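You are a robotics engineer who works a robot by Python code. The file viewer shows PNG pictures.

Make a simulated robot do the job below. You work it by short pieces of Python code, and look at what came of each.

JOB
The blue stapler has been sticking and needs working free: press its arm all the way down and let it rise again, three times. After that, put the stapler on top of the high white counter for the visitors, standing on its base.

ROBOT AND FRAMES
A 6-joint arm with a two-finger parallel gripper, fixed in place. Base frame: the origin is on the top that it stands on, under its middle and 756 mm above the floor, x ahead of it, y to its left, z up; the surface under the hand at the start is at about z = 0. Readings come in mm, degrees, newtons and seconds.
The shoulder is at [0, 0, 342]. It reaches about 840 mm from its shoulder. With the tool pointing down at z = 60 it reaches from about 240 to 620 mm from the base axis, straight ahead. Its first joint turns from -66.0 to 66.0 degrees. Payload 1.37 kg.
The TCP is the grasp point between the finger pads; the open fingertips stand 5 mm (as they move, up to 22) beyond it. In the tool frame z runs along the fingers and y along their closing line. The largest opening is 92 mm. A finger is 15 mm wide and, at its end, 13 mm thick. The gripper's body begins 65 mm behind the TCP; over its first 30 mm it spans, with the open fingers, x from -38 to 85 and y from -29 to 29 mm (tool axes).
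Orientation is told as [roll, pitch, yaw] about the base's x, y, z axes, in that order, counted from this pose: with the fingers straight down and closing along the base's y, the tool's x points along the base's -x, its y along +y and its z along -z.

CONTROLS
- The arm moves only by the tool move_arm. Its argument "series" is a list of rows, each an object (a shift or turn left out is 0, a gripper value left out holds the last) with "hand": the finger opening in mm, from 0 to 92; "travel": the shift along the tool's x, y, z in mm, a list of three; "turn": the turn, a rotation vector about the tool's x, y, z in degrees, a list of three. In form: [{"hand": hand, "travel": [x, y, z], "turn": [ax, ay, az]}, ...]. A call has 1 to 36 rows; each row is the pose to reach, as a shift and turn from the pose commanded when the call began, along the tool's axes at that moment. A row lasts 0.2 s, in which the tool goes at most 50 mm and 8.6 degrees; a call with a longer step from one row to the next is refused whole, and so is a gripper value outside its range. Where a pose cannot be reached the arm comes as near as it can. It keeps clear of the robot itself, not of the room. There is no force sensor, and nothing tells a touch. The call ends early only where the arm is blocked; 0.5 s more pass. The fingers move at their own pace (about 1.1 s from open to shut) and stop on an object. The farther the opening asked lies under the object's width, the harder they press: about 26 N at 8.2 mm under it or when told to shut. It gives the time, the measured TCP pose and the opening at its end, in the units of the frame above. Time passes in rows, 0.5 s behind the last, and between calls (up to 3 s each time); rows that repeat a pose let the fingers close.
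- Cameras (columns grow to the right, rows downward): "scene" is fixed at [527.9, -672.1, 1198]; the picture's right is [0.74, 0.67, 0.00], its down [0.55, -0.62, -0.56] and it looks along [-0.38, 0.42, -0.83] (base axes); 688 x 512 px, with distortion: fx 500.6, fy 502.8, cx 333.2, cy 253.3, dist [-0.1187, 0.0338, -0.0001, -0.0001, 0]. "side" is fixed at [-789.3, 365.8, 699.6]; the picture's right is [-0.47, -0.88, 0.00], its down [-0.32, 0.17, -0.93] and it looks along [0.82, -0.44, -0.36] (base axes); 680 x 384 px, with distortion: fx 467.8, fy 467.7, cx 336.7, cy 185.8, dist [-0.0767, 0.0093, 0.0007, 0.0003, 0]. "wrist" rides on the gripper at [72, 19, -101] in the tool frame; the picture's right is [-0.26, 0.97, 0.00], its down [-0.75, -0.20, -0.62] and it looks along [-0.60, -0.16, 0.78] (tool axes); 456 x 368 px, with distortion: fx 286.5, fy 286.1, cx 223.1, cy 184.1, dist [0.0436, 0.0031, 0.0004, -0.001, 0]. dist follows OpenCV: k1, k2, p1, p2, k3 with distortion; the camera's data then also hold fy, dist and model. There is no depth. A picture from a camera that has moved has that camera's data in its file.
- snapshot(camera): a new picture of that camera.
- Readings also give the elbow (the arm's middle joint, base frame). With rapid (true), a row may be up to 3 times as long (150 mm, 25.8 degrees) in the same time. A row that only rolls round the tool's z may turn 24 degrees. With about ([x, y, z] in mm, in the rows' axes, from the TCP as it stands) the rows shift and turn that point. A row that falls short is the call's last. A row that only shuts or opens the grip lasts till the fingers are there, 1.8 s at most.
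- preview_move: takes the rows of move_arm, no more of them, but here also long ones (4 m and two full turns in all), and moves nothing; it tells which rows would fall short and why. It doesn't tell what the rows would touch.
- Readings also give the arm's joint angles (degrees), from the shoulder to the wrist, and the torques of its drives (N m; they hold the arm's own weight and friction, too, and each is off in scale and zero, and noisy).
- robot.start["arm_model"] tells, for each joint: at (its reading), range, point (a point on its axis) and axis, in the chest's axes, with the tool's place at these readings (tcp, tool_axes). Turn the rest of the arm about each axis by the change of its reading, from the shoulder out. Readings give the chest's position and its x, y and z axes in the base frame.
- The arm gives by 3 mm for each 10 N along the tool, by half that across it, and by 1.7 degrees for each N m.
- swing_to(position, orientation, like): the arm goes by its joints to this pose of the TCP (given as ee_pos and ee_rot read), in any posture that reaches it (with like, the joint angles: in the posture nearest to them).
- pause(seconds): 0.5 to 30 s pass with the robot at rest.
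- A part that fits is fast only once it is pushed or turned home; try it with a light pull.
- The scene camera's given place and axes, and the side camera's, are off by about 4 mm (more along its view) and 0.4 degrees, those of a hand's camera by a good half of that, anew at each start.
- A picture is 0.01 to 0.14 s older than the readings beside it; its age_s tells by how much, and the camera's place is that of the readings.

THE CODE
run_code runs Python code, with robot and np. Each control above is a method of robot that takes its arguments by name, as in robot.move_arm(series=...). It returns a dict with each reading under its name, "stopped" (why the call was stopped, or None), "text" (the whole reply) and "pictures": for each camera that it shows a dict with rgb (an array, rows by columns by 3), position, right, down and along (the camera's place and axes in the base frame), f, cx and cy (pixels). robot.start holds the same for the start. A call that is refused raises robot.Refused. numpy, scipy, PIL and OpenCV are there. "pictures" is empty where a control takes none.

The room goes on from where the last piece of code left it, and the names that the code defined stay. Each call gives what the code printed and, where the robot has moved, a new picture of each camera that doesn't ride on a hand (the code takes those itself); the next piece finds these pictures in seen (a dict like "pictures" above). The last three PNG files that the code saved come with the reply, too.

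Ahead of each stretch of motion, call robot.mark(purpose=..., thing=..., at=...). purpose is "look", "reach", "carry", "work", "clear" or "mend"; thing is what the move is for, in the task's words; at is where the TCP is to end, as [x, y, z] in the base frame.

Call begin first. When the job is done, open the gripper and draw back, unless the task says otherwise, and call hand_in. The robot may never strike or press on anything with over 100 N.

Request:
begin()

```text
The code runs in /workdir/runs/start0.
time_s: 0.0
ee_pos: [318.8, 296.3, 454.8]
ee_rot: [-0.1, 0.0, 0.0]
width: 92.0
joint angles: [-42.9, 20.1, 0.0, 80.2, 0.0, 79.7, 42.9]
joint torques: [-0.15, -9.87, 0.42, -4.18, 0.0, -0.09, 0.13]
elbow: [110.4, 101.8, 669.1]
chest position: [-0.4, 0.3, 342.0]
chest axes: [[1.0, -0.0002, 0.0], [0.0002, 1.0, 0.0], [0.0, 0.0, 1.0]]
at 0 s; pictures: scene, side
```

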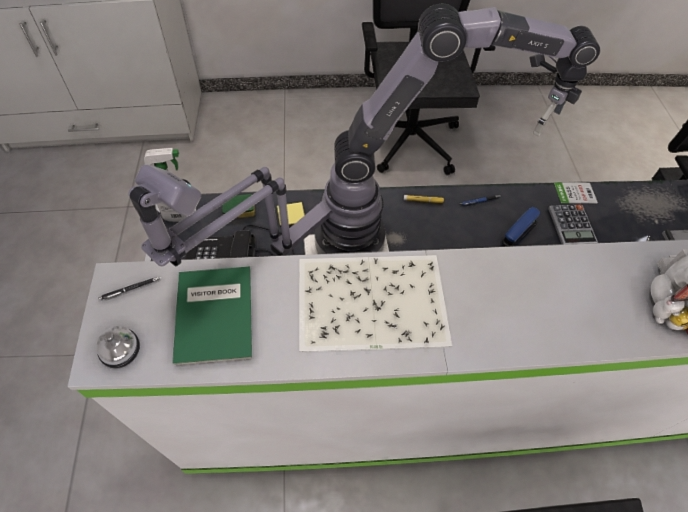

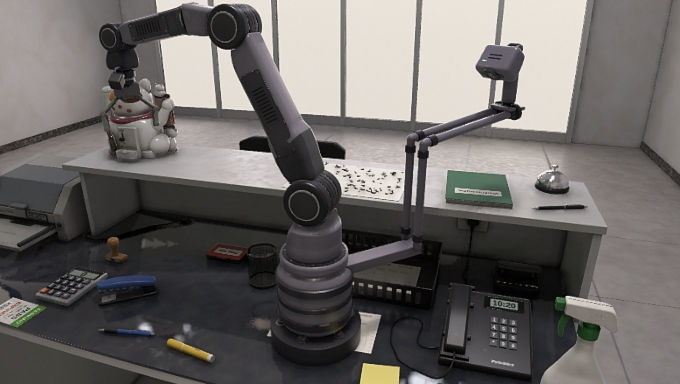

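```python
import cv2
from PIL import Image
print({k:v for k,v in robot.start.items() if k not in('pictures',)})
P=robot.start['pictures']
for k,v in P.items(): print(k,{a:b for a,b in v.items() if a!='rgb'})
w=robot.snapshot(camera='wrist')
print(w['text'])
W0=w['pictures']['wrist']
print({a:b for a,b in W0.items() if a!='rgb'})
def save(pic,name,box=None,s=2):
    im=pic['rgb'] if isinstance(pic,dict) else pic
    if box: im=im[box[1]:box[3],box[0]:box[2]]
    Image.fromarray(cv2.resize(np.ascontiguousarray(im),None,fx=s,fy=s,interpolation=cv2.INTER_CUBIC)).save(name)
save(W0,'w.png',s=2)
save(P['scene'],'sc.png',(460,160,620,280),6)
save(P['side'],'si.png',(20,220,200,340),6)
```

```text
{'stopped': None, 'text': 'time_s: 0.0\nee_pos: [318.8, 296.3, 454.8]\nee_rot: [-0.1, 0.0, 0.0]\nwidth: 92.0\njoint angles: [-42.9, 20.1, 0.0, 80.2, 0.0, 79.7, 42.9]\njoint torques: [-0.15, -9.87, 0.42, -4.18, 0.0, -0.09, 0.13]\nelbow: [110.4, 101.8, 669.1]\nchest position: [-0.4, 0.3, 342.0]\nchest axes: [[1.0, -0.0002, 0.0], [0.0002, 1.0, 0.0], [0.0, 0.0, 1.0]]', 'time_s': 0.0, 'ee_pos': [318.8, 296.3, 454.8], 'ee_rot': [-0.1, 0.0, 0.0], 'width': 92.0, 'joint angles': [-42.9, 20.1, 0.0, 80.2, 0.0, 79.7, 42.9], 'joint torques': [-0.15, -9.87, 0.42, -4.18, 0.0, -0.09, 0.13], 'elbow': [110.4, 101.8, 669.1], 'chest position': [-0.4, 0.3, 342.0], 'chest axes': [[1.0, -0.0002, 0.0], [0.0002, 1.0, 0.0], [0.0, 0.0, 1.0]], 'arm_model': {'at': [-42.89, 20.06, 0.0, 80.19, 0.01, 79.75, 42.87], 'range': [[-64.0, 64.0], [-84.0, 118.0], [0.0, 0.0], [2.0, 147.0], [-164.0, 164.0], [-115.0, 115.0], [-172.0, 172.0]], 'point': [[0.0, 0.0, -122.0], [0.0, 0.0, 0.0], [27.0, 25.1, 101.0], [111.0, 103.1, 326.2], [180.0, 167.2, 340.2], [318.0, 295.4, 306.1], [318.0, 295.4, 238.1]], 'axis': [[0.0, 0.0, -1.0],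 [-0.6806, 0.7327, 0.0], [0.0, 0.0, 0.0], [-0.6806, 0.7327, 0.0], [0.721, 0.6697, -0.1779], [-0.6806, 0.7327, 0.0002], [-0.0001, 0.0001, -1.0]], 'slides': [False, False, False, False, False, False, False], 'tcp': [318.0, 295.5, 112.1], 'tool_axes': [[-1.0, -0.0002, 0.0001], [-0.0002, 1.0, 0.0001], [-0.0001, 0.0001, -1.0]]}}
scene {'position': array([ 527.9, -672.1, 1198. ]), 'right': array([0.7444, 0.6678, 0.    ]), 'down': array([ 0.5521, -0.6154, -0.5625]), 'along': array([-0.3756,  0.4187, -0.8268]), 'f': 500.6, 'cx': 333.2, 'cy': 253.3, 'fy': 502.8, 'dist': array([-1.187e-01,  3.380e-02, -1.000e-04, -1.000e-04,  0.000e+00]), 'model': 'radial', 'age_s': 0.101}
wrist {'position': array([247. , 315.8, 554.9]), 'right': array([2.618e-01, 9.651e-01, 7.000e-04]), 'down': array([ 0.7538, -0.2049,  0.6243]), 'along': array([ 0.6028, -0.1629, -0.7812]), 'f': 286.5, 'cx': 223.1, 'cy': 184.1, 'fy': 286.1, 'dist': array([ 0.0436,  0.0031,  0.0004, -0.001 ,  0.    ]), 'model': 'radial', 'age_s': 0.041}
side {'position': array([-789.3,  365.8,  699.6]), 'right': array([-0.47  , -0.8827,  0.    ]), 'down': array([-0.3181,  0.1694, -0.9328]), 'along': array([ 0.8234, -0.4384, -0.3604]), 'f': 467.8, 'cx': 336.7, 'cy': 185.8, 'fy': 467.7, 'dist': array([-0.0767,  0.0093,  0.0007,  0.0003,  0.    ]), 'model': 'radial', 'age_s': 0.087}
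taken
{'position': array([247. , 315.8, 554.9]), 'right': array([2.618e-01, 9.651e-01, 7.000e-04]), 'down': array([ 0.7538, -0.2049,  0.6243]), 'along': array([ 0.6028, -0.1629, -0.7812]), 'f': 286.5, 'cx': 223.1, 'cy': 184.1, 'fy': 286.1, 'dist': array([ 0.0436,  0.0031,  0.0004, -0.001 ,  0.    ]), 'model': 'radial', 'age_s': 0.041}
at 0 s; pictures: w.png, sc.png, si.png
```

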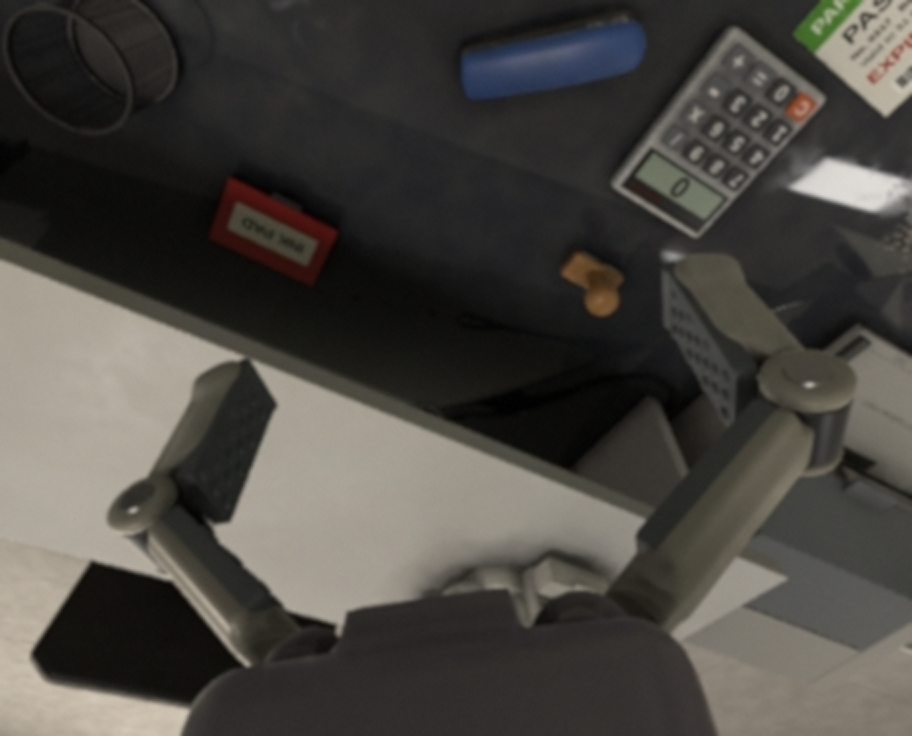

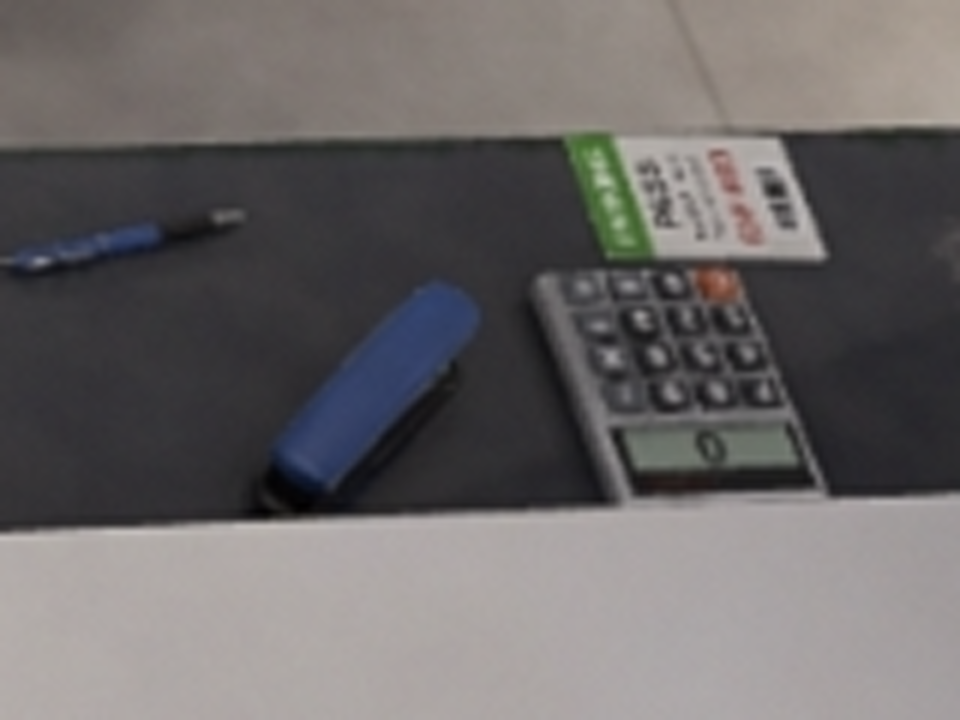

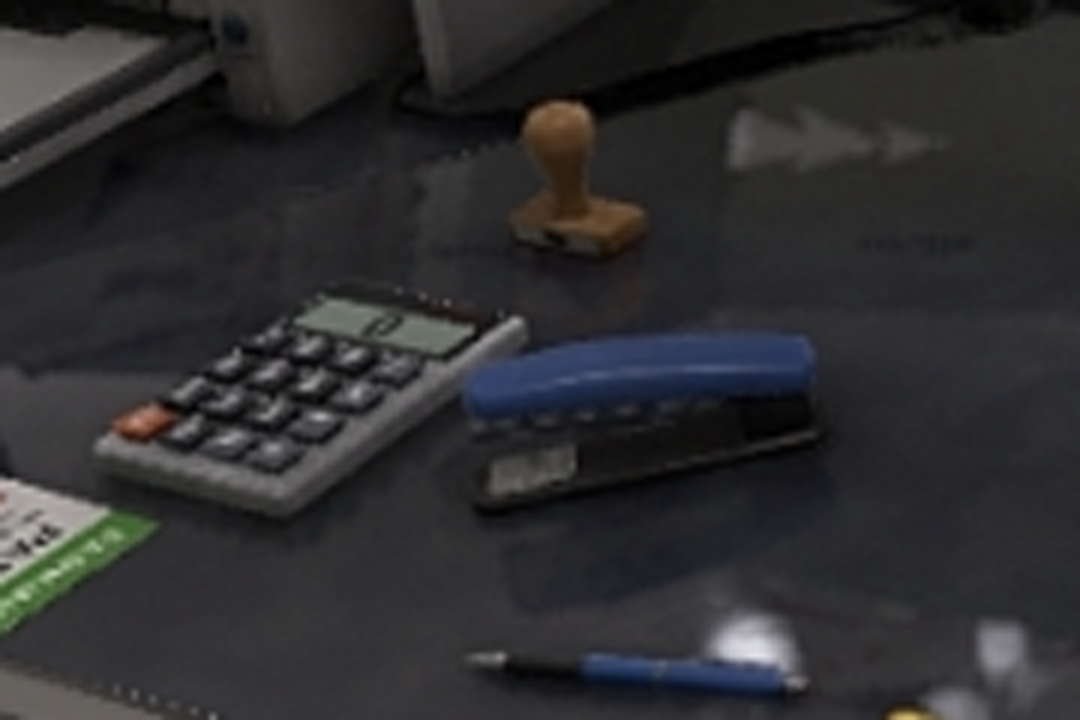

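```python
def Kd(p): return np.array([[p['f'],0,p['cx']],[0,p.get('fy',p['f']),p['cy']],[0,0,1.]]), np.array(p['dist'],float)
def Rm(p):
    R=np.array([p['right'],p['down'],p['along']],float)
    U,_,Vt=np.linalg.svd(R); return U@Vt
def ray(p,uv):
    K,d=Kd(p)
    n=cv2.undistortPointsIter(np.array([[uv]],float),K,d,None,None,(3,100,1e-10))[0,0]
    v=Rm(p).T@np.array([n[0],n[1],1]); return np.array(p['position'],float),v/np.linalg.norm(v)
def onz(p,uv,z):
    o,v=ray(p,uv); return o+v*(z-o[2])/v[2]
def proj(p,X):
    K,d=Kd(p); X=np.atleast_2d(np.array(X,float))
    c=(X-np.array(p['position']))@Rm(p).T
    return cv2.projectPoints(c,np.zeros(3),np.zeros(3),K,d)[0][:,0]
def tri(*obs):
    A=np.zeros((3,3));b=np.zeros(3)
    for p,uv in obs:
        o,v=ray(p,uv);M=np.eye(3)-np.outer(v,v);A+=M;b+=M@o
    X=np.linalg.solve(A,b)
    return X.round(1),[ (proj(p,X)[0]-uv).round(1) for p,uv in obs]
def crop(pic,name,box,s,pts=None,lines=None,gamma=1.0,grid=10):
    im=pic['rgb'][box[1]:box[3],box[0]:box[2]]
    im=(255*(im/255.)**gamma).astype(np.uint8)
    im=cv2.resize(np.ascontiguousarray(im),None,fx=s,fy=s,interpolation=cv2.INTER_CUBIC)
    f=lambda u:(int(round((u[0]-box[0]+.5)*s-.5)),int(round((u[1]-box[1]+.5)*s-.5)))
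    if grid:
        for x in range((box[0]//grid+1)*grid,box[2],grid):
            a=f((x,box[1]));cv2.line(im,(a[0],0),(a[0],8),(255,255,0),1);cv2.putText(im,str(x),(a[0]-12,20),0,.4,(255,255,0),1)
        for y in range((box[1]//grid+1)*grid,box[3],grid):
            a=f((box[0],y));cv2.line(im,(0,a[1]),(8,a[1]),(255,255,0),1);cv2.putText(im,str(y),(10,a[1]+4),0,.4,(255,255,0),1)
    if pts is not None:
        for u in proj(pic,pts): cv2.circle(im,f(u),3,(255,0,0),-1)
    if lines is not None:
        for L in lines:
            u=proj(pic,L)
            for a,b in zip(u[:-1],u[1:]): cv2.line(im,f(a),f(b),(0,255,0),1,cv2.LINE_AA)
    Image.fromarray(im).save(name)
S0=P['scene'];D0=P['side']
crop(W0,'w.png',(220,0,340,70),9,gamma=.65)
crop(S0,'sc.png',(490,195,555,255),13,gamma=.65)
crop(D0,'si.png',(88,266,168,316),13,gamma=.6)
```

```text
at 0 s; pictures: w.png, sc.png, si.png
```

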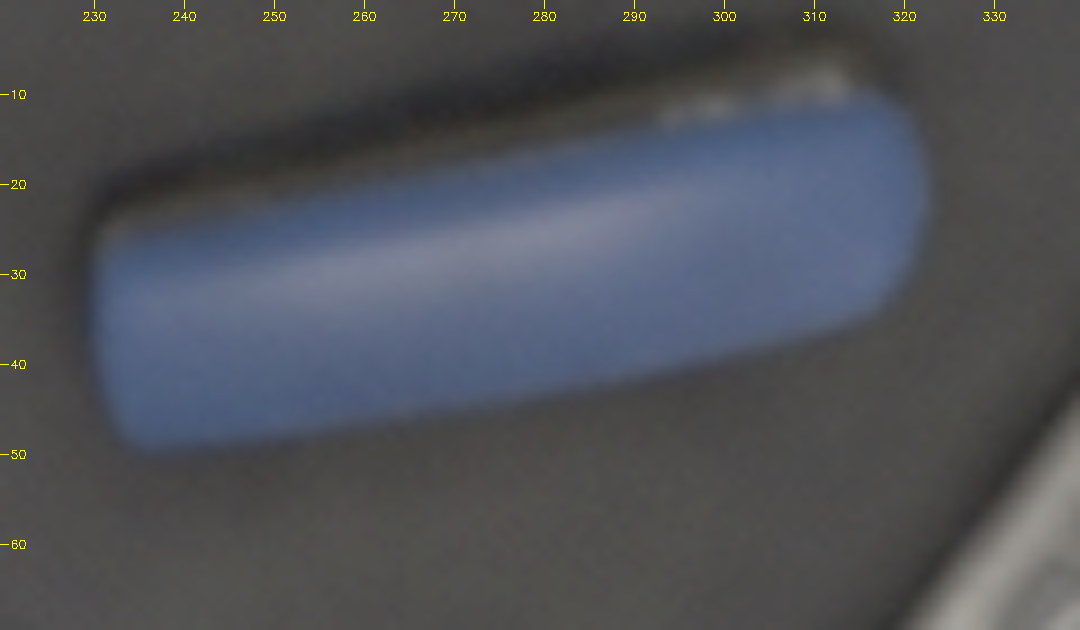

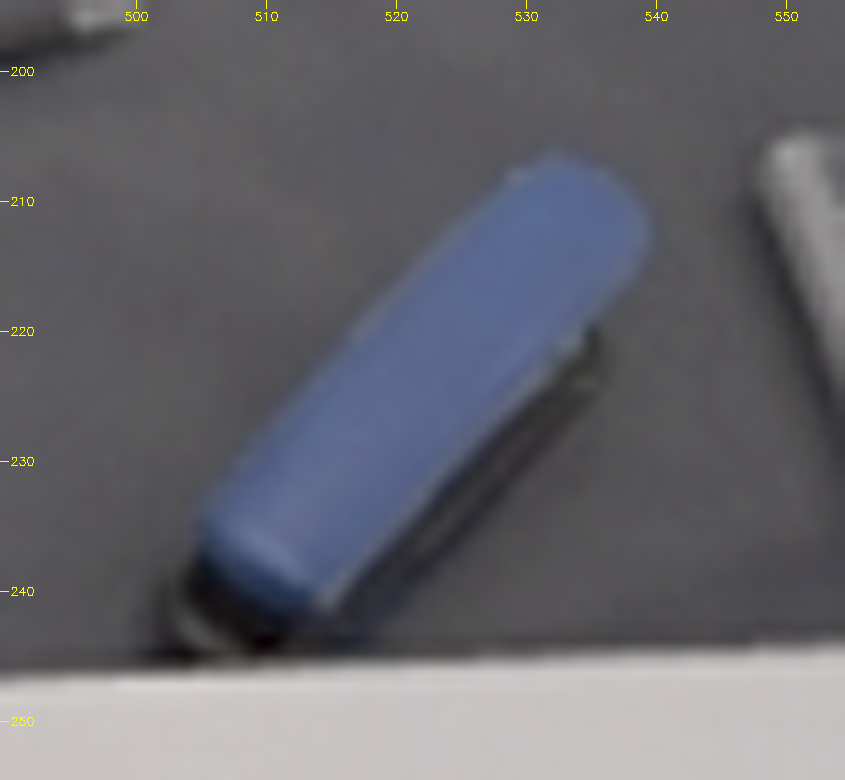

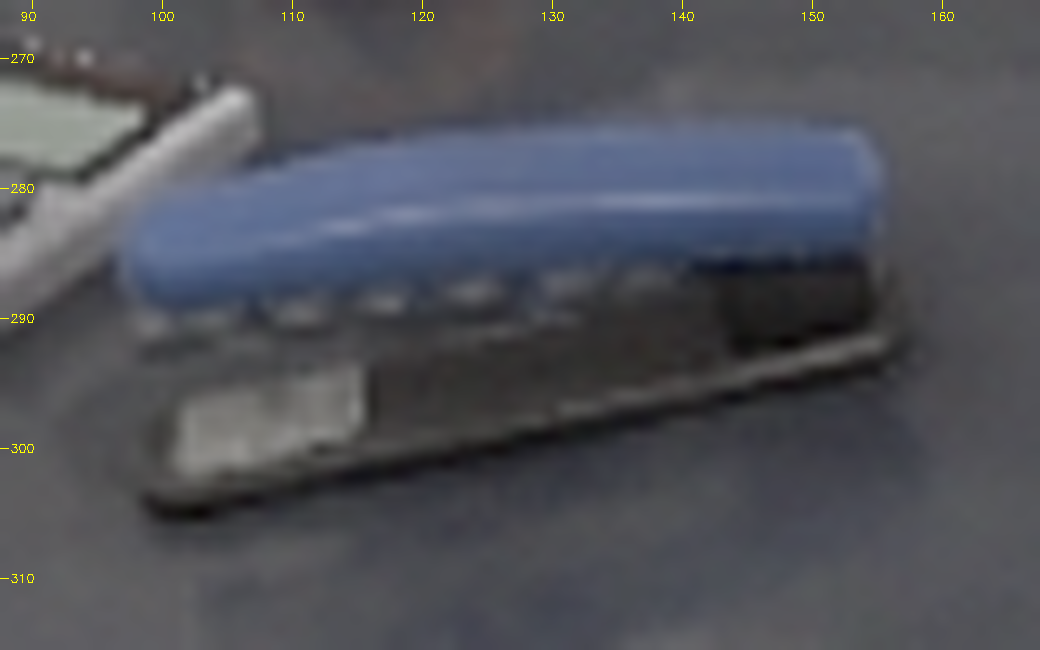

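```python
print('nose',tri((W0,(321,22)),(S0,(536.5,209.5)),(D0,(98,284))))
print('rear top',tri((W0,(232,38)),(S0,(509,237)),(D0,(154,278))))
for n,p,u in [('base front near',D0,(100,305.5)),('base rear near',D0,(157,293.5)),('base front far sc',S0,(536,224)),('base rear sc',S0,(503,243)),('w base fr',W0,(316,5)),('w base rr',W0,(230,22))]:
    print(n,onz(p,u,0).round(1),onz(p,u,6).round(1))
crop(S0,'sc.png',(380,150,688,420),4,grid=20)
crop(D0,'si.png',(0,70,340,384),3,grid=20,gamma=.7)
crop(W0,'w.png',(0,0,456,368),3,grid=20,gamma=.7)
```

```text
nose (array([361.6, 434.7,  55.4]), [array([-2.3, -3.3]), array([1.8, 0.2]), array([-0.3, -0.2])])
rear top (array([349.2, 299.9,  41.4]), [array([-2.1, -3.3]), array([2.1, 0.3]), array([0.1, 0. ])])
base front near [348.5 439.9   0. ] [338.7 439.3   6. ]
base rear near [338.5 300.    0. ] [328.8 300.6   6. ]
base front far sc [375.7 432.1   0. ] [376.5 426.6   6. ]
base rear sc [335.2 299.6   0. ] [336.2 294.7   6. ]
w base fr [353.5 444.5   0. ] [352.4 443.1   6. ]
w base rr [339.1 303.5   0. ] [338.1 303.6   6. ]
at 0 s; pictures: sc.png, si.png, w.png
```

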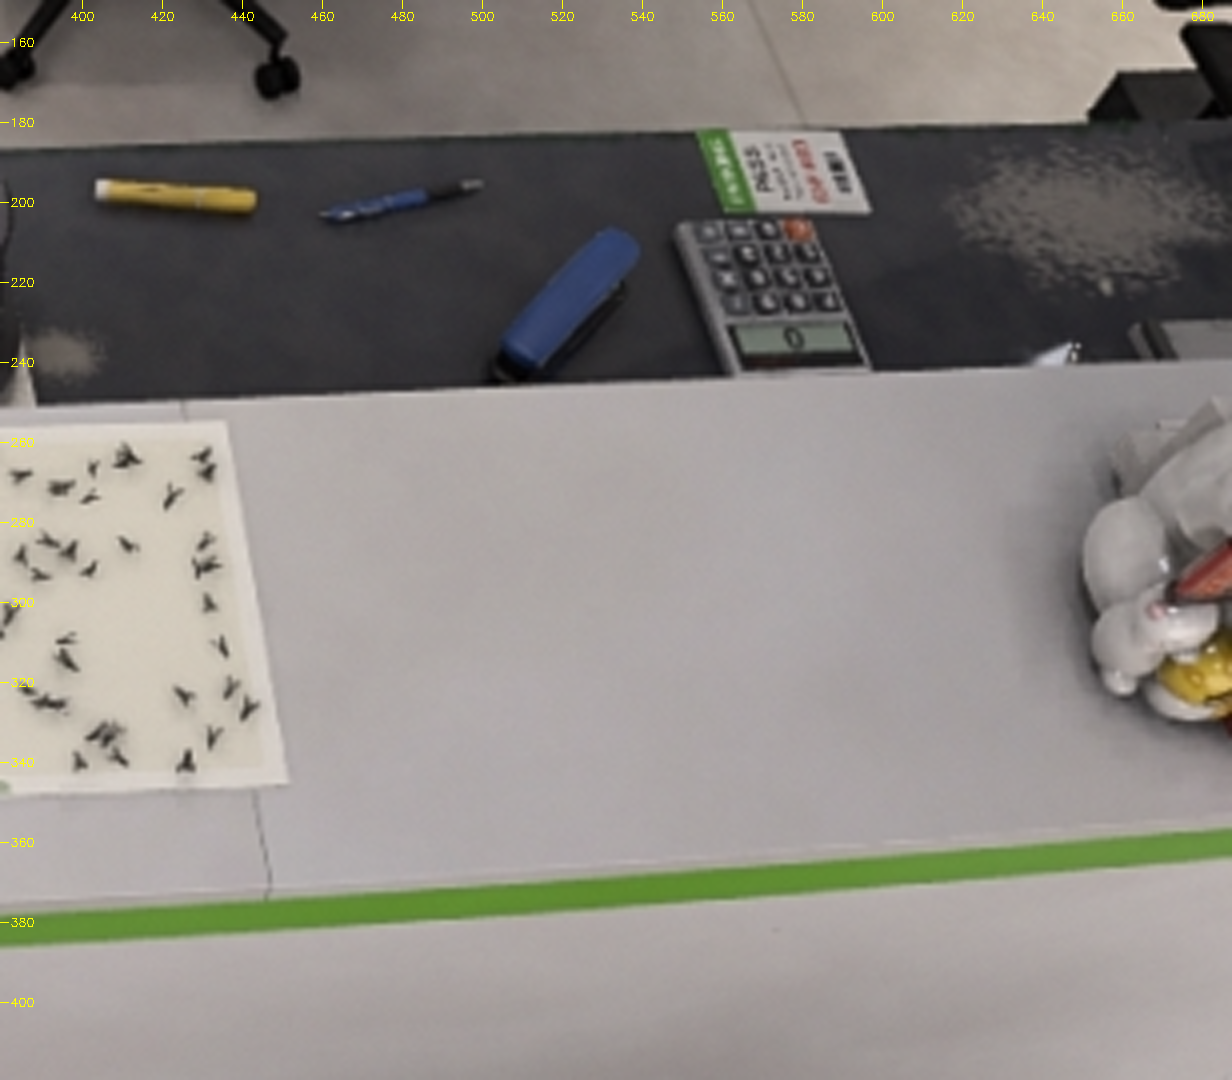

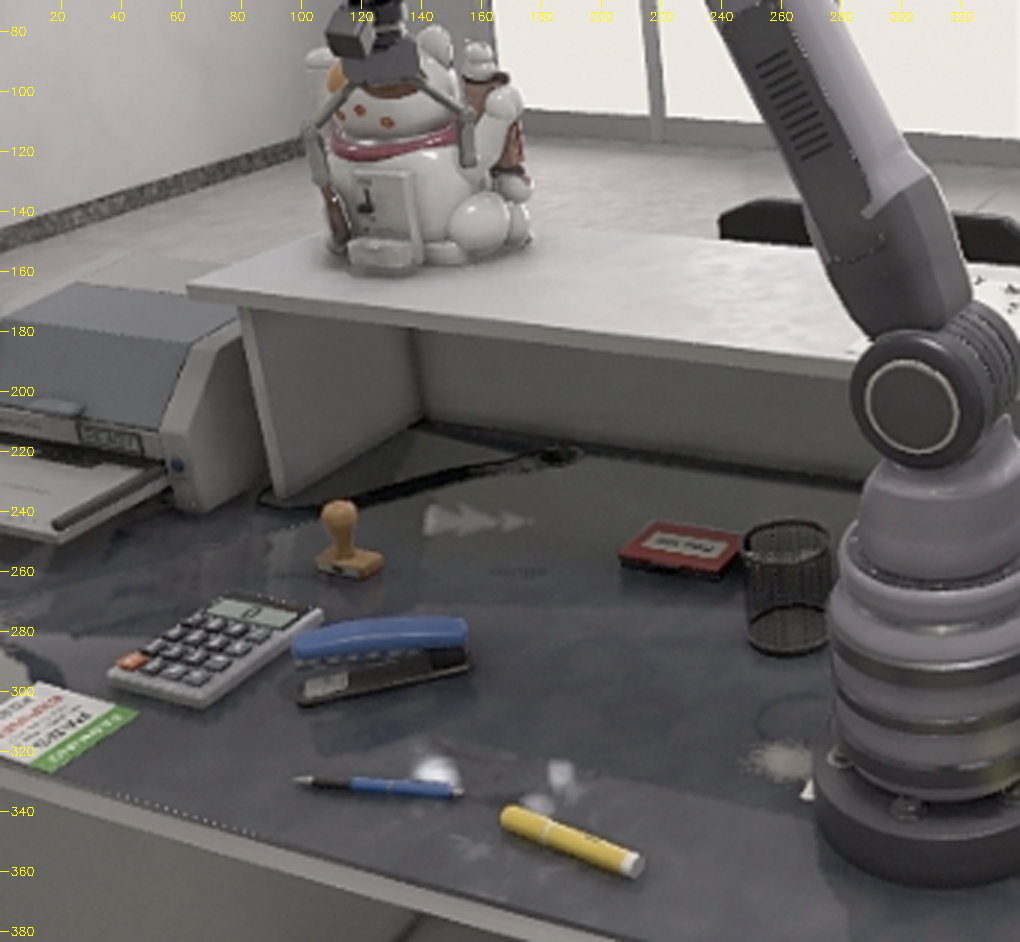

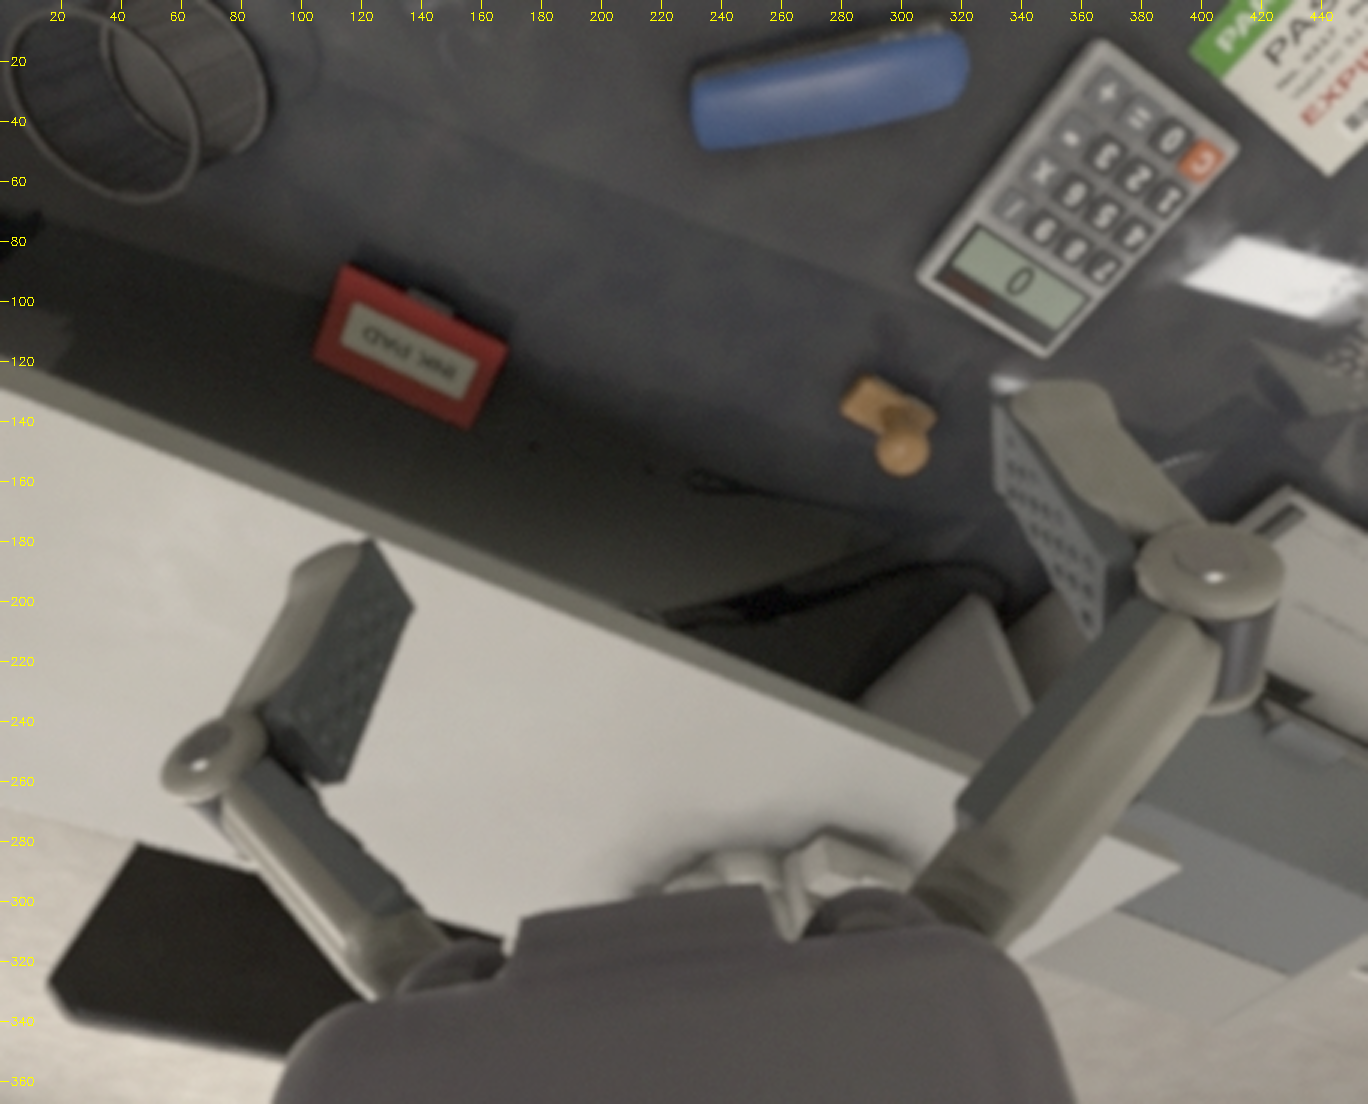

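```python
crop(S0,'sc.png',(50,240,470,410),3,grid=20)
crop(D0,'si.png',(300,140,630,260),4,grid=20,gamma=1.3)
```

```text
at 0 s; pictures: sc.png, si.png
```

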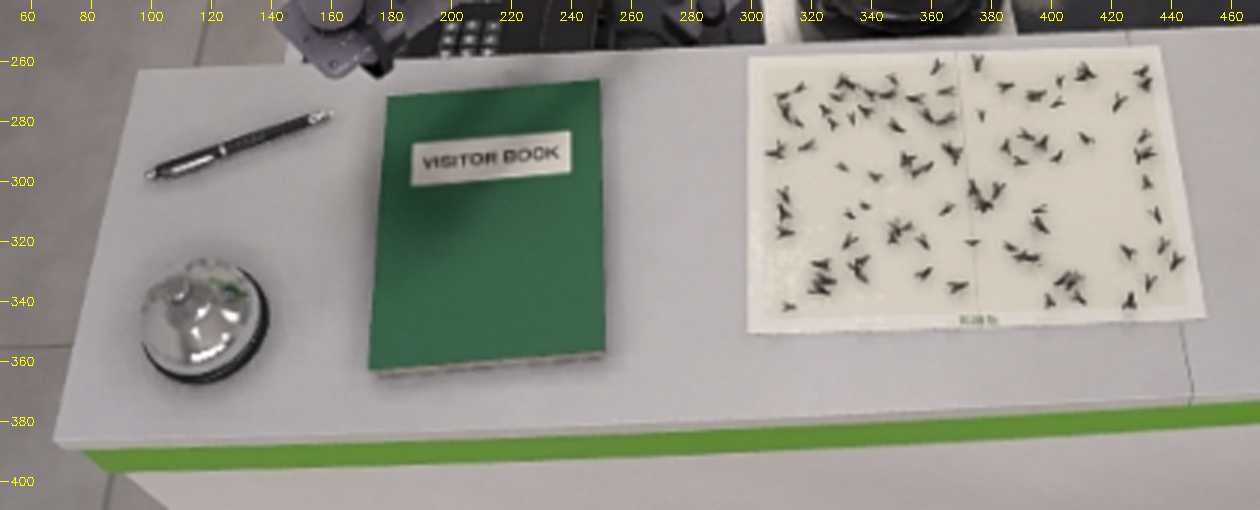

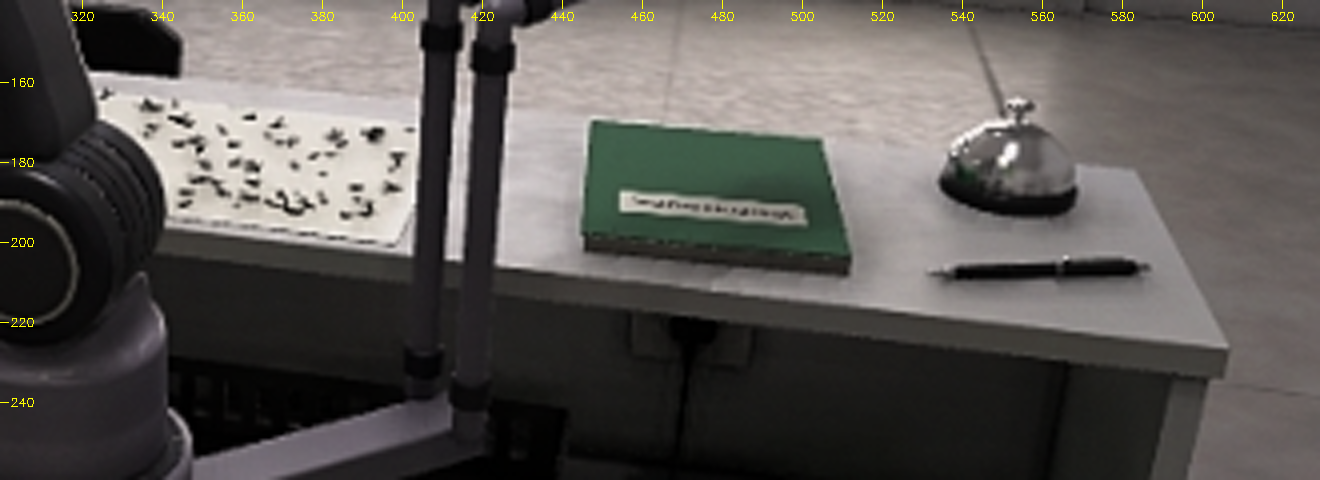

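```python
print('corner near',tri((S0,(95.5,263)),(D0,(606.5,226))))
print('corner far',tri((S0,(67.5,386.5)),(D0,(583.5,182))))
print('book',tri((S0,(178.7,272)),(D0,(512,204))))
print('book',tri((S0,(249.5,266)),(D0,(445,198))))
print('book',tri((S0,(251.5,356.5)),(D0,(447,169.5))))
print('book',tri((S0,(172.5,362.5)),(D0,(505,174.5))))
print('paper',tri((S0,(299,259)),(D0,(399,200))))
print('pen tip',tri((S0,(160,278)),(D0,(531,208))))
print('corner left',tri((W0,(393,289)),(D0,(62,164.5))))
print('calc',tri((W0,(400,54)),(D0,(43.5,290)),(S0,(579,207))))
print('stamp',tri((W0,(300.5,149.5)),(D0,(113,242))))
for z in (270,280,290):
  print(z)
  for u in [(95.5,263),(385,250.8),(500,245.5),(680,240),(67.5,386.5),(446,372),(680,356),(435.5,255),(451.5,345),(650,290)]: print('  sc',u,onz(S0,u,z).round(0))
  for u in [(0,130),(140,182),(315,262),(393,289)]: print('  w',u,onz(W0,u,z).round(0))
  for u in [(62,164.5),(200,178),(280,189),(606.5,226),(230,149)]: print('  d',u,onz(D0,u,z).round(0))
```

```text
corner near (array([-278.4, -578.7,  262.3]), [array([2.6, 0.7]), array([ 2.7, -0.9])])
corner far (array([ -74.2, -784.3,  260. ]), [array([2.3, 0.4]), array([ 1.7, -0.6])])
book (array([-109. , -464.8,  272.3]), [array([2.2, 0.2]), array([ 2.1, -0.4])])
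book (array([  -5.5, -348.8,  271.4]), [array([ 1.7, -0.1]), array([ 1.5, -0. ])])
book (array([ 153.6, -491. ,  271.7]), [array([ 1.9, -0.2]), array([ 1.4, -0.1])])
book (array([  47.3, -606.7,  271.8]), [array([2. , 0.1]), array([ 1.5, -0.3])])
paper (array([  56.7, -258.1,  260.7]), [array([ 1.2, -0.2]), array([1.1, 0.1])])
pen tip (array([-133.9, -501.7,  264.2]), [array([2. , 0.3]), array([ 1.9, -0.4])])
corner left (array([801.8, 490.1, 252.4]), [array([-1.3, -0.7]), array([-0.6, -0.4])])
calc (array([454.4, 569.7,  23. ]), [array([-1.3, -3.6]), array([ 0.2, -0.5]), array([1.9, 0.1])])
stamp (array([585.6, 384.8,  56.4]), [array([-1. ,  0.1]), array([-0.7,  0. ])])
270
  sc (95.5, 263) [-278. -583.  270.]
  sc (385, 250.8) [ 189. -119.  270.]
  sc (500, 245.5) [377.  70. 270.]
  sc (680, 240) [704. 386. 270.]
  sc (67.5, 386.5) [ -72. -786.  270.]
  sc (446, 372) [ 457. -263.  270.]
  sc (680, 356) [813.  87. 270.]
  sc (435.5, 255) [281. -52. 270.]
  sc (451.5, 345) [ 432. -209.  270.]
  sc (650, 290) [699. 197. 270.]
  w (0, 130) [332.  44. 270.]
  w (140, 182) [436. 156. 270.]
  w (315, 262) [661. 357. 270.]
  w (393, 289) [772. 482. 270.]
  d (62, 164.5) [734. 483. 270.]
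  d (200, 178) [416. 140. 270.]
  d (280, 189) [239. -21. 270.]
  d (606.5, 226) [-287. -553.  270.]
  d (230, 149) [644.  -8. 270.]
280
  sc (95.5, 263) [-269. -583.  280.]
  sc (385, 250.8) [ 192. -125.  280.]
  sc (500, 245.5) [379.  62. 280.]
  sc (680, 240) [702. 375. 280.]
  sc (67.5, 386.5) [ -66. -785.  280.]
  sc (446, 372) [ 458. -267.  280.]
  sc (680, 356) [810.  79. 280.]
  sc (435.5, 255) [283. -59. 280.]
  sc (451.5, 345) [ 433. -214.  280.]
  sc (650, 290) [697. 188. 280.]
  w (0, 130) [329.  54. 280.]
  w (140, 182) [429. 162. 280.]
  w (315, 262) [647. 356. 280.]
  w (393, 289) [754. 476. 280.]
  d (62, 164.5) [699. 481. 280.]
  d (200, 178) [388. 145. 280.]
  d (280, 189) [215. -12. 280.]
  d (606.5, 226) [-299. -531.  280.]
  d (230, 149) [611.   1. 280.]
290
  sc (95.5, 263) [-261. -584.  290.]
  sc (385, 250.8) [ 196. -131.  290.]
  sc (500, 245.5) [380.  54. 290.]
  sc (680, 240) [701. 363. 290.]
  sc (67.5, 386.5) [ -59. -784.  290.]
  sc (446, 372) [ 458. -272.  290.]
  sc (680, 356) [807.  71. 290.]
  sc (435.5, 255) [286. -65. 290.]
  sc (451.5, 345) [ 434. -219.  290.]
  sc (650, 290) [696. 178. 290.]
  w (0, 130) [326.  63. 290.]
  w (140, 182) [423. 167. 290.]
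  w (315, 262) [632. 354. 290.]
  w (393, 289) [735. 470. 290.]
  d (62, 164.5) [663. 478. 290.]
  d (200, 178) [360. 150. 290.]
  d (280, 189) [191.  -3. 290.]
  d (606.5, 226) [-311. -510.  290.]
  d (230, 149) [577.   9. 290.]
at 0 s; pictures: none, as the robot has not moved
```

```python
from scipy.spatial.transform import Rotation as Rot
R0=np.diag([-1.,1,-1])
def Ryaw(y): return Rot.from_euler('z',y,degrees=True).as_matrix()@R0
cmd={'p':np.array([318.4,295.9,454.4]),'yaw':0.0,'hand':92.}
def rows_for(poses):
    Rc=Ryaw(cmd['yaw']);rows=[]
    for p,y,h in poses:
        rows.append({'hand':float(h),'travel':[float(a) for a in Rc.T@(np.array(p,float)-cmd['p'])],'turn':[0.,0.,float(-(y-cmd['yaw']))]})
    return rows
LOG=[]
def run(poses,preview=False):
    rows=rows_for(poses)
    if preview:
        r=robot.preview_move(series=rows);print(r['text']);return r
    r=robot.move_arm(series=rows)
    p,y,h=poses[-1];cmd.update(p=np.array(p,float),yaw=y,hand=h)
    LOG.append((dict(cmd),{k:v for k,v in r.items() if k!='pictures'}))
    print('cmd',cmd['p'].round(1),y,h,'| t',r['time_s'],'pos',r['ee_pos'],'rot',r['ee_rot'],'w',r['width'],'stopped',r['stopped'])
    print('   q',r['joint angles'],'tau',r['joint torques'])
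    if r['stopped']: print(r['text'])
    return r
def ease(t): return t*t*(3-2*t)
def line(p1,yaw1=None,h1=None,n=8,p0=None,yaw0=None,h0=None):
    p0=cmd['p'] if p0 is None else np.array(p0,float);yaw0=cmd['yaw'] if yaw0 is None else yaw0;h0=cmd['hand'] if h0 is None else h0
    yaw1=yaw0 if yaw1 is None else yaw1;h1=h0 if h1 is None else h1
    return [(p0+(np.array(p1)-p0)*ease(i/n),yaw0+(yaw1-yaw0)*ease(i/n),h1) for i in range(1,n+1)]
path=line([362,417,130],-95.5,0,n=17)
r=run(path,preview=True)
```

```text
every row is in reach
at 0 s; pictures: scene, side
```

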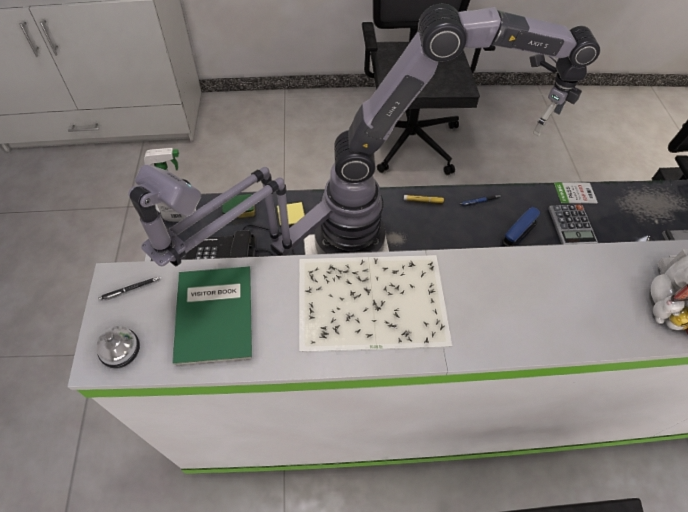

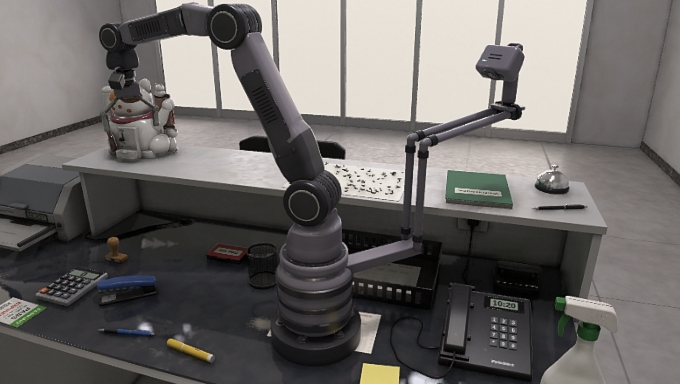

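```python
robot.mark(purpose='reach',thing='blue stapler',at=[362,417,130])
r=run(path)
W1=robot.snapshot(camera='wrist')['pictures']['wrist']
print({a:b for a,b in W1.items() if a!='rgb'})
crop(W1,'w.png',(0,0,456,368),3,grid=20,gamma=.7)
```

```text
cmd [362. 417. 130.] -95.5 0 | t 3.9 pos [360.4, 417.6, 129.7] rot [0.1, -0.1, -95.5] w 0.0 stopped None
   q [-49.1, 60.1, 0.0, 73.2, -0.2, 46.9, 144.7] tau [-0.3, -14.82, 0.27, -3.33, -0.06, -0.18, 0.13]
{'position': array([387.2, 486.3, 230.6]), 'right': array([ 0.9353, -0.354 ,  0.002 ]), 'down': array([-0.2771, -0.7284,  0.6266]), 'along': array([-0.2204, -0.5866, -0.7793]), 'f': 286.5, 'cx': 223.1, 'cy': 184.1, 'fy': 286.1, 'dist': array([ 0.0436,  0.0031,  0.0004, -0.001 ,  0.    ]), 'model': 'radial', 'age_s': 0.025}
at 4 s; pictures: scene, side, w.png
```

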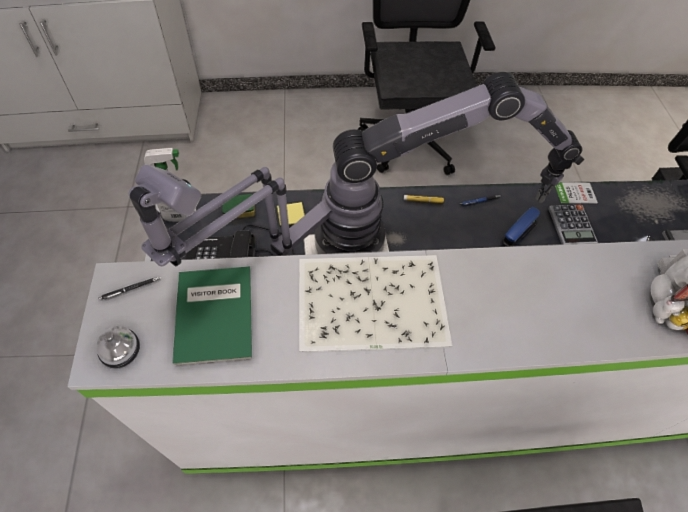

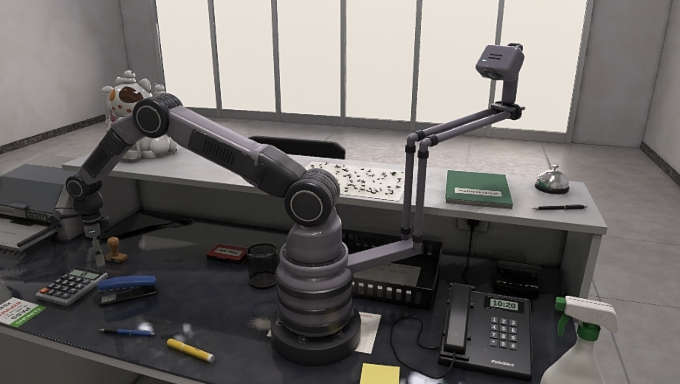

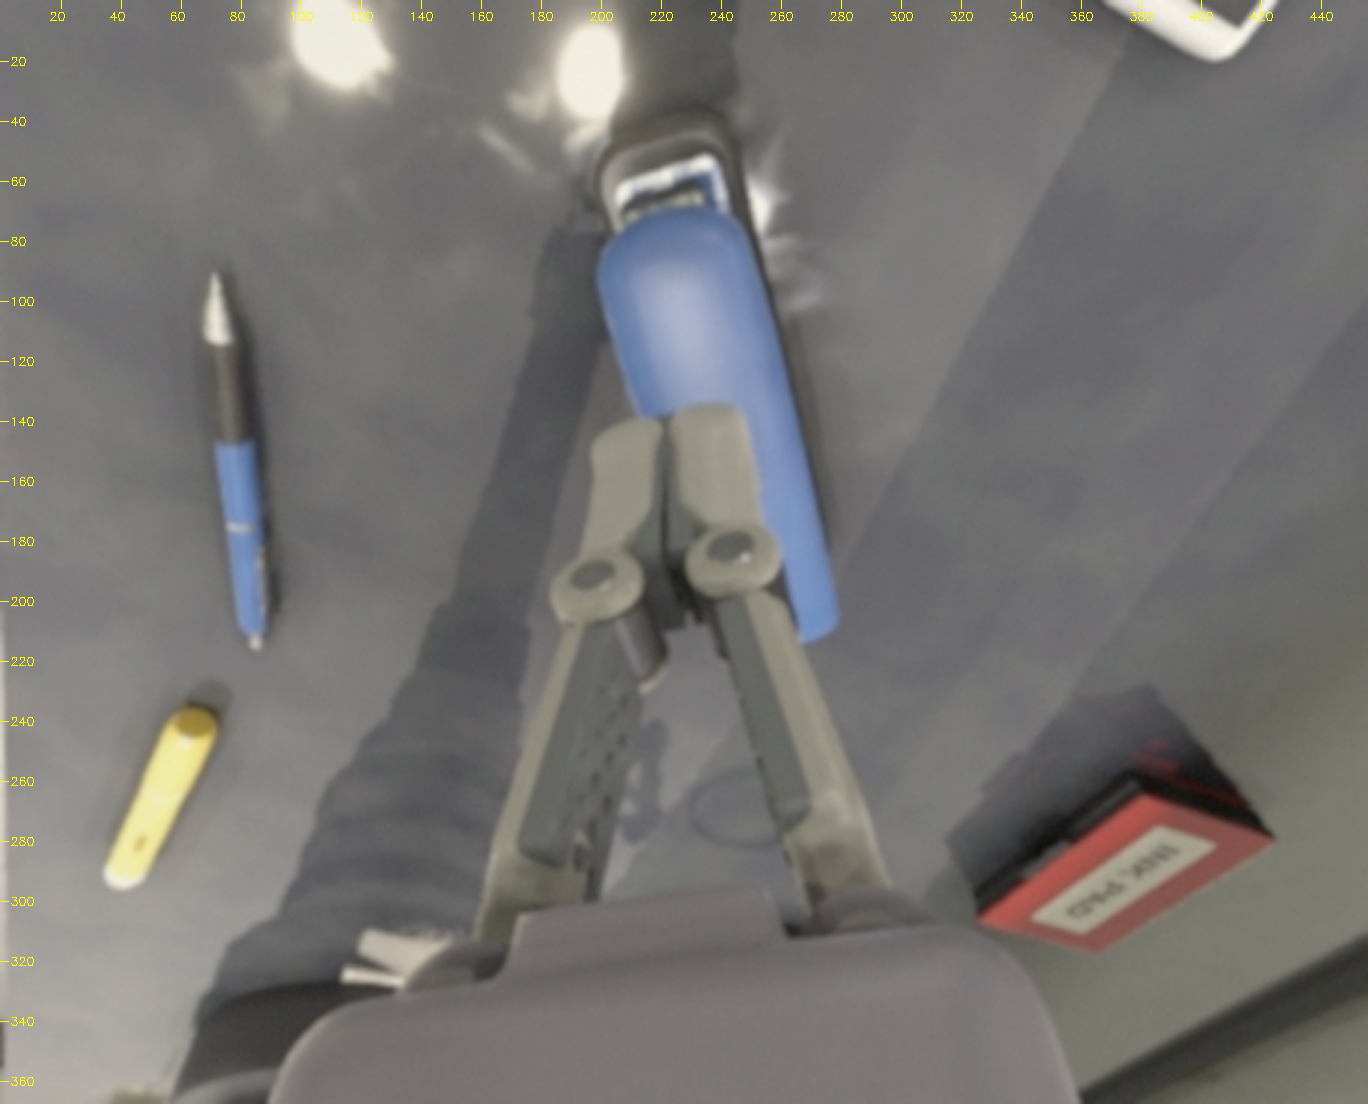

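```python
S1,D1=seen['scene'],seen['side']
def tool2base(r,v):
    R=Rot.from_euler('xyz',r['ee_rot'],degrees=True).as_matrix()@R0
    return np.array(r['ee_pos'])+np.atleast_2d(v)@R.T
r1=r
tips=tool2base(r1,[[7.5,0,22],[7.5,13,22],[7.5,-13,22],[-7.5,0,22]])
crop(W1,'w.png',(170,25,300,225),6,gamma=.7,pts=tips)
crop(D1,'si.png',(70,225,170,345),10,gamma=.6,pts=tips)
crop(S1,'sc.png',(450,165,610,255),8,gamma=.65,pts=tips)
```

```text
at 4 s; pictures: w.png, si.png, sc.png
```

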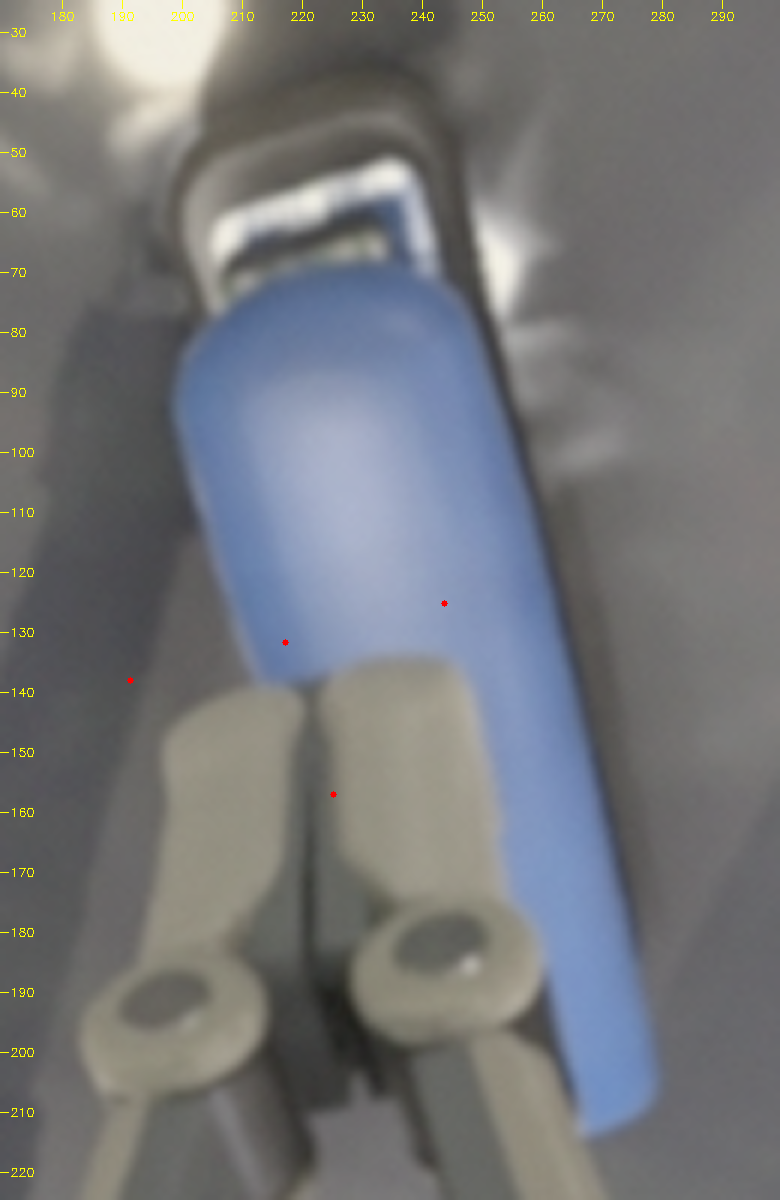

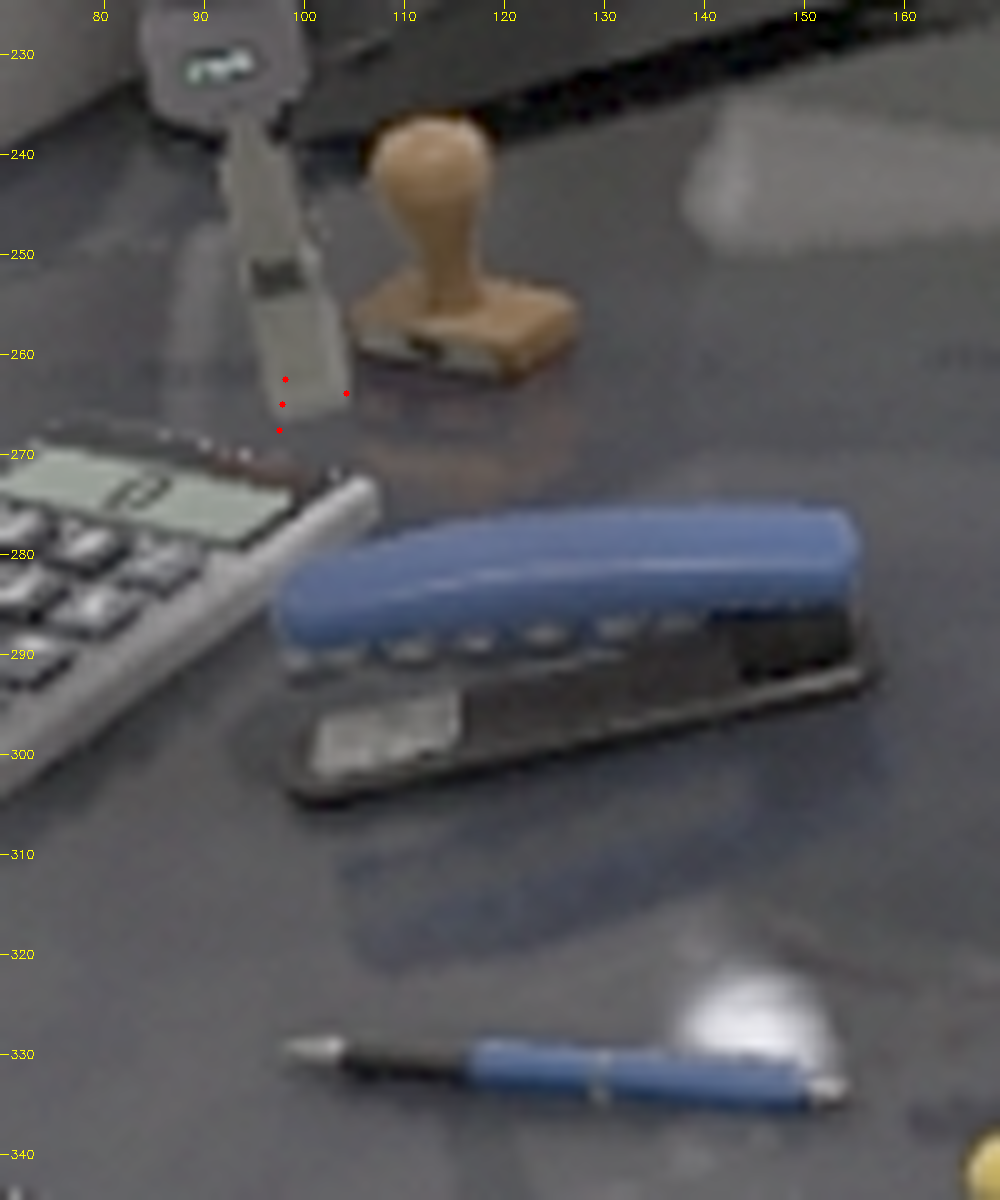

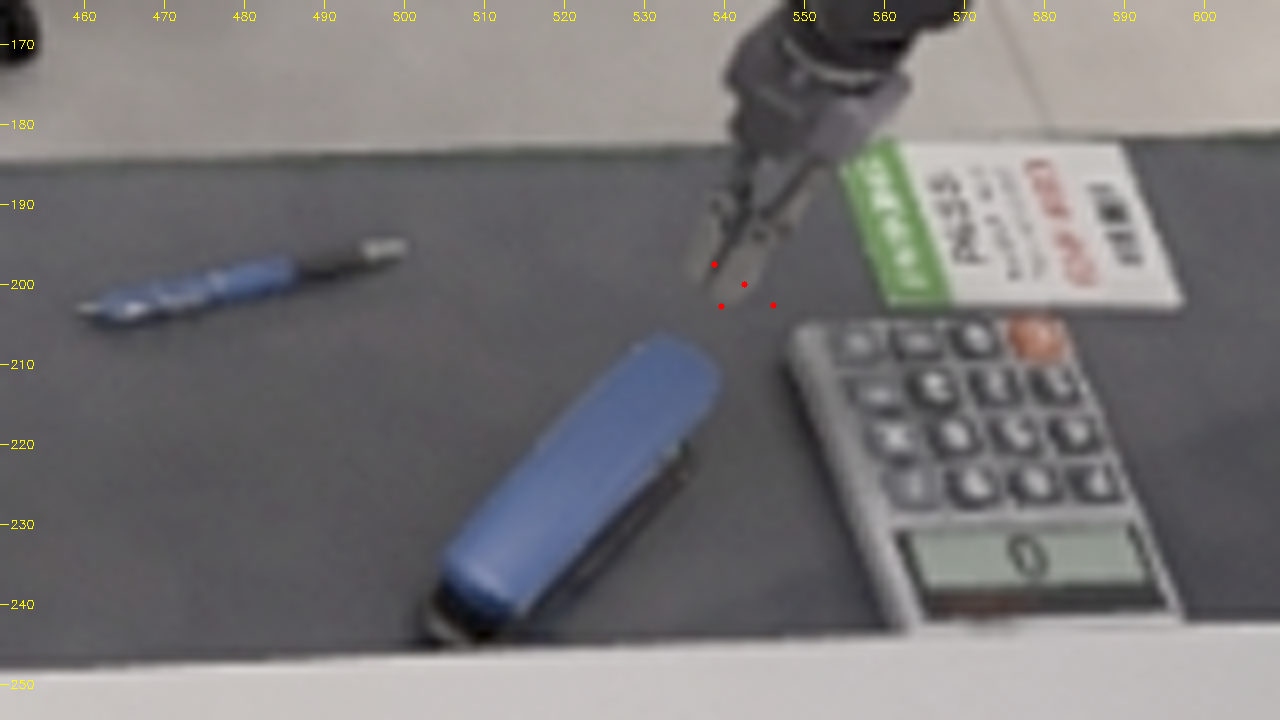

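```python
crop(W1,'w.png',(310,240,440,330),8,gamma=.7)
crop(W0,'w0.png',(90,75,190,155),9,gamma=.6)
crop(D1,'si.png',(195,235,260,270),14,gamma=.6)
```

```text
at 4 s; pictures: w.png, w0.png, si.png
```

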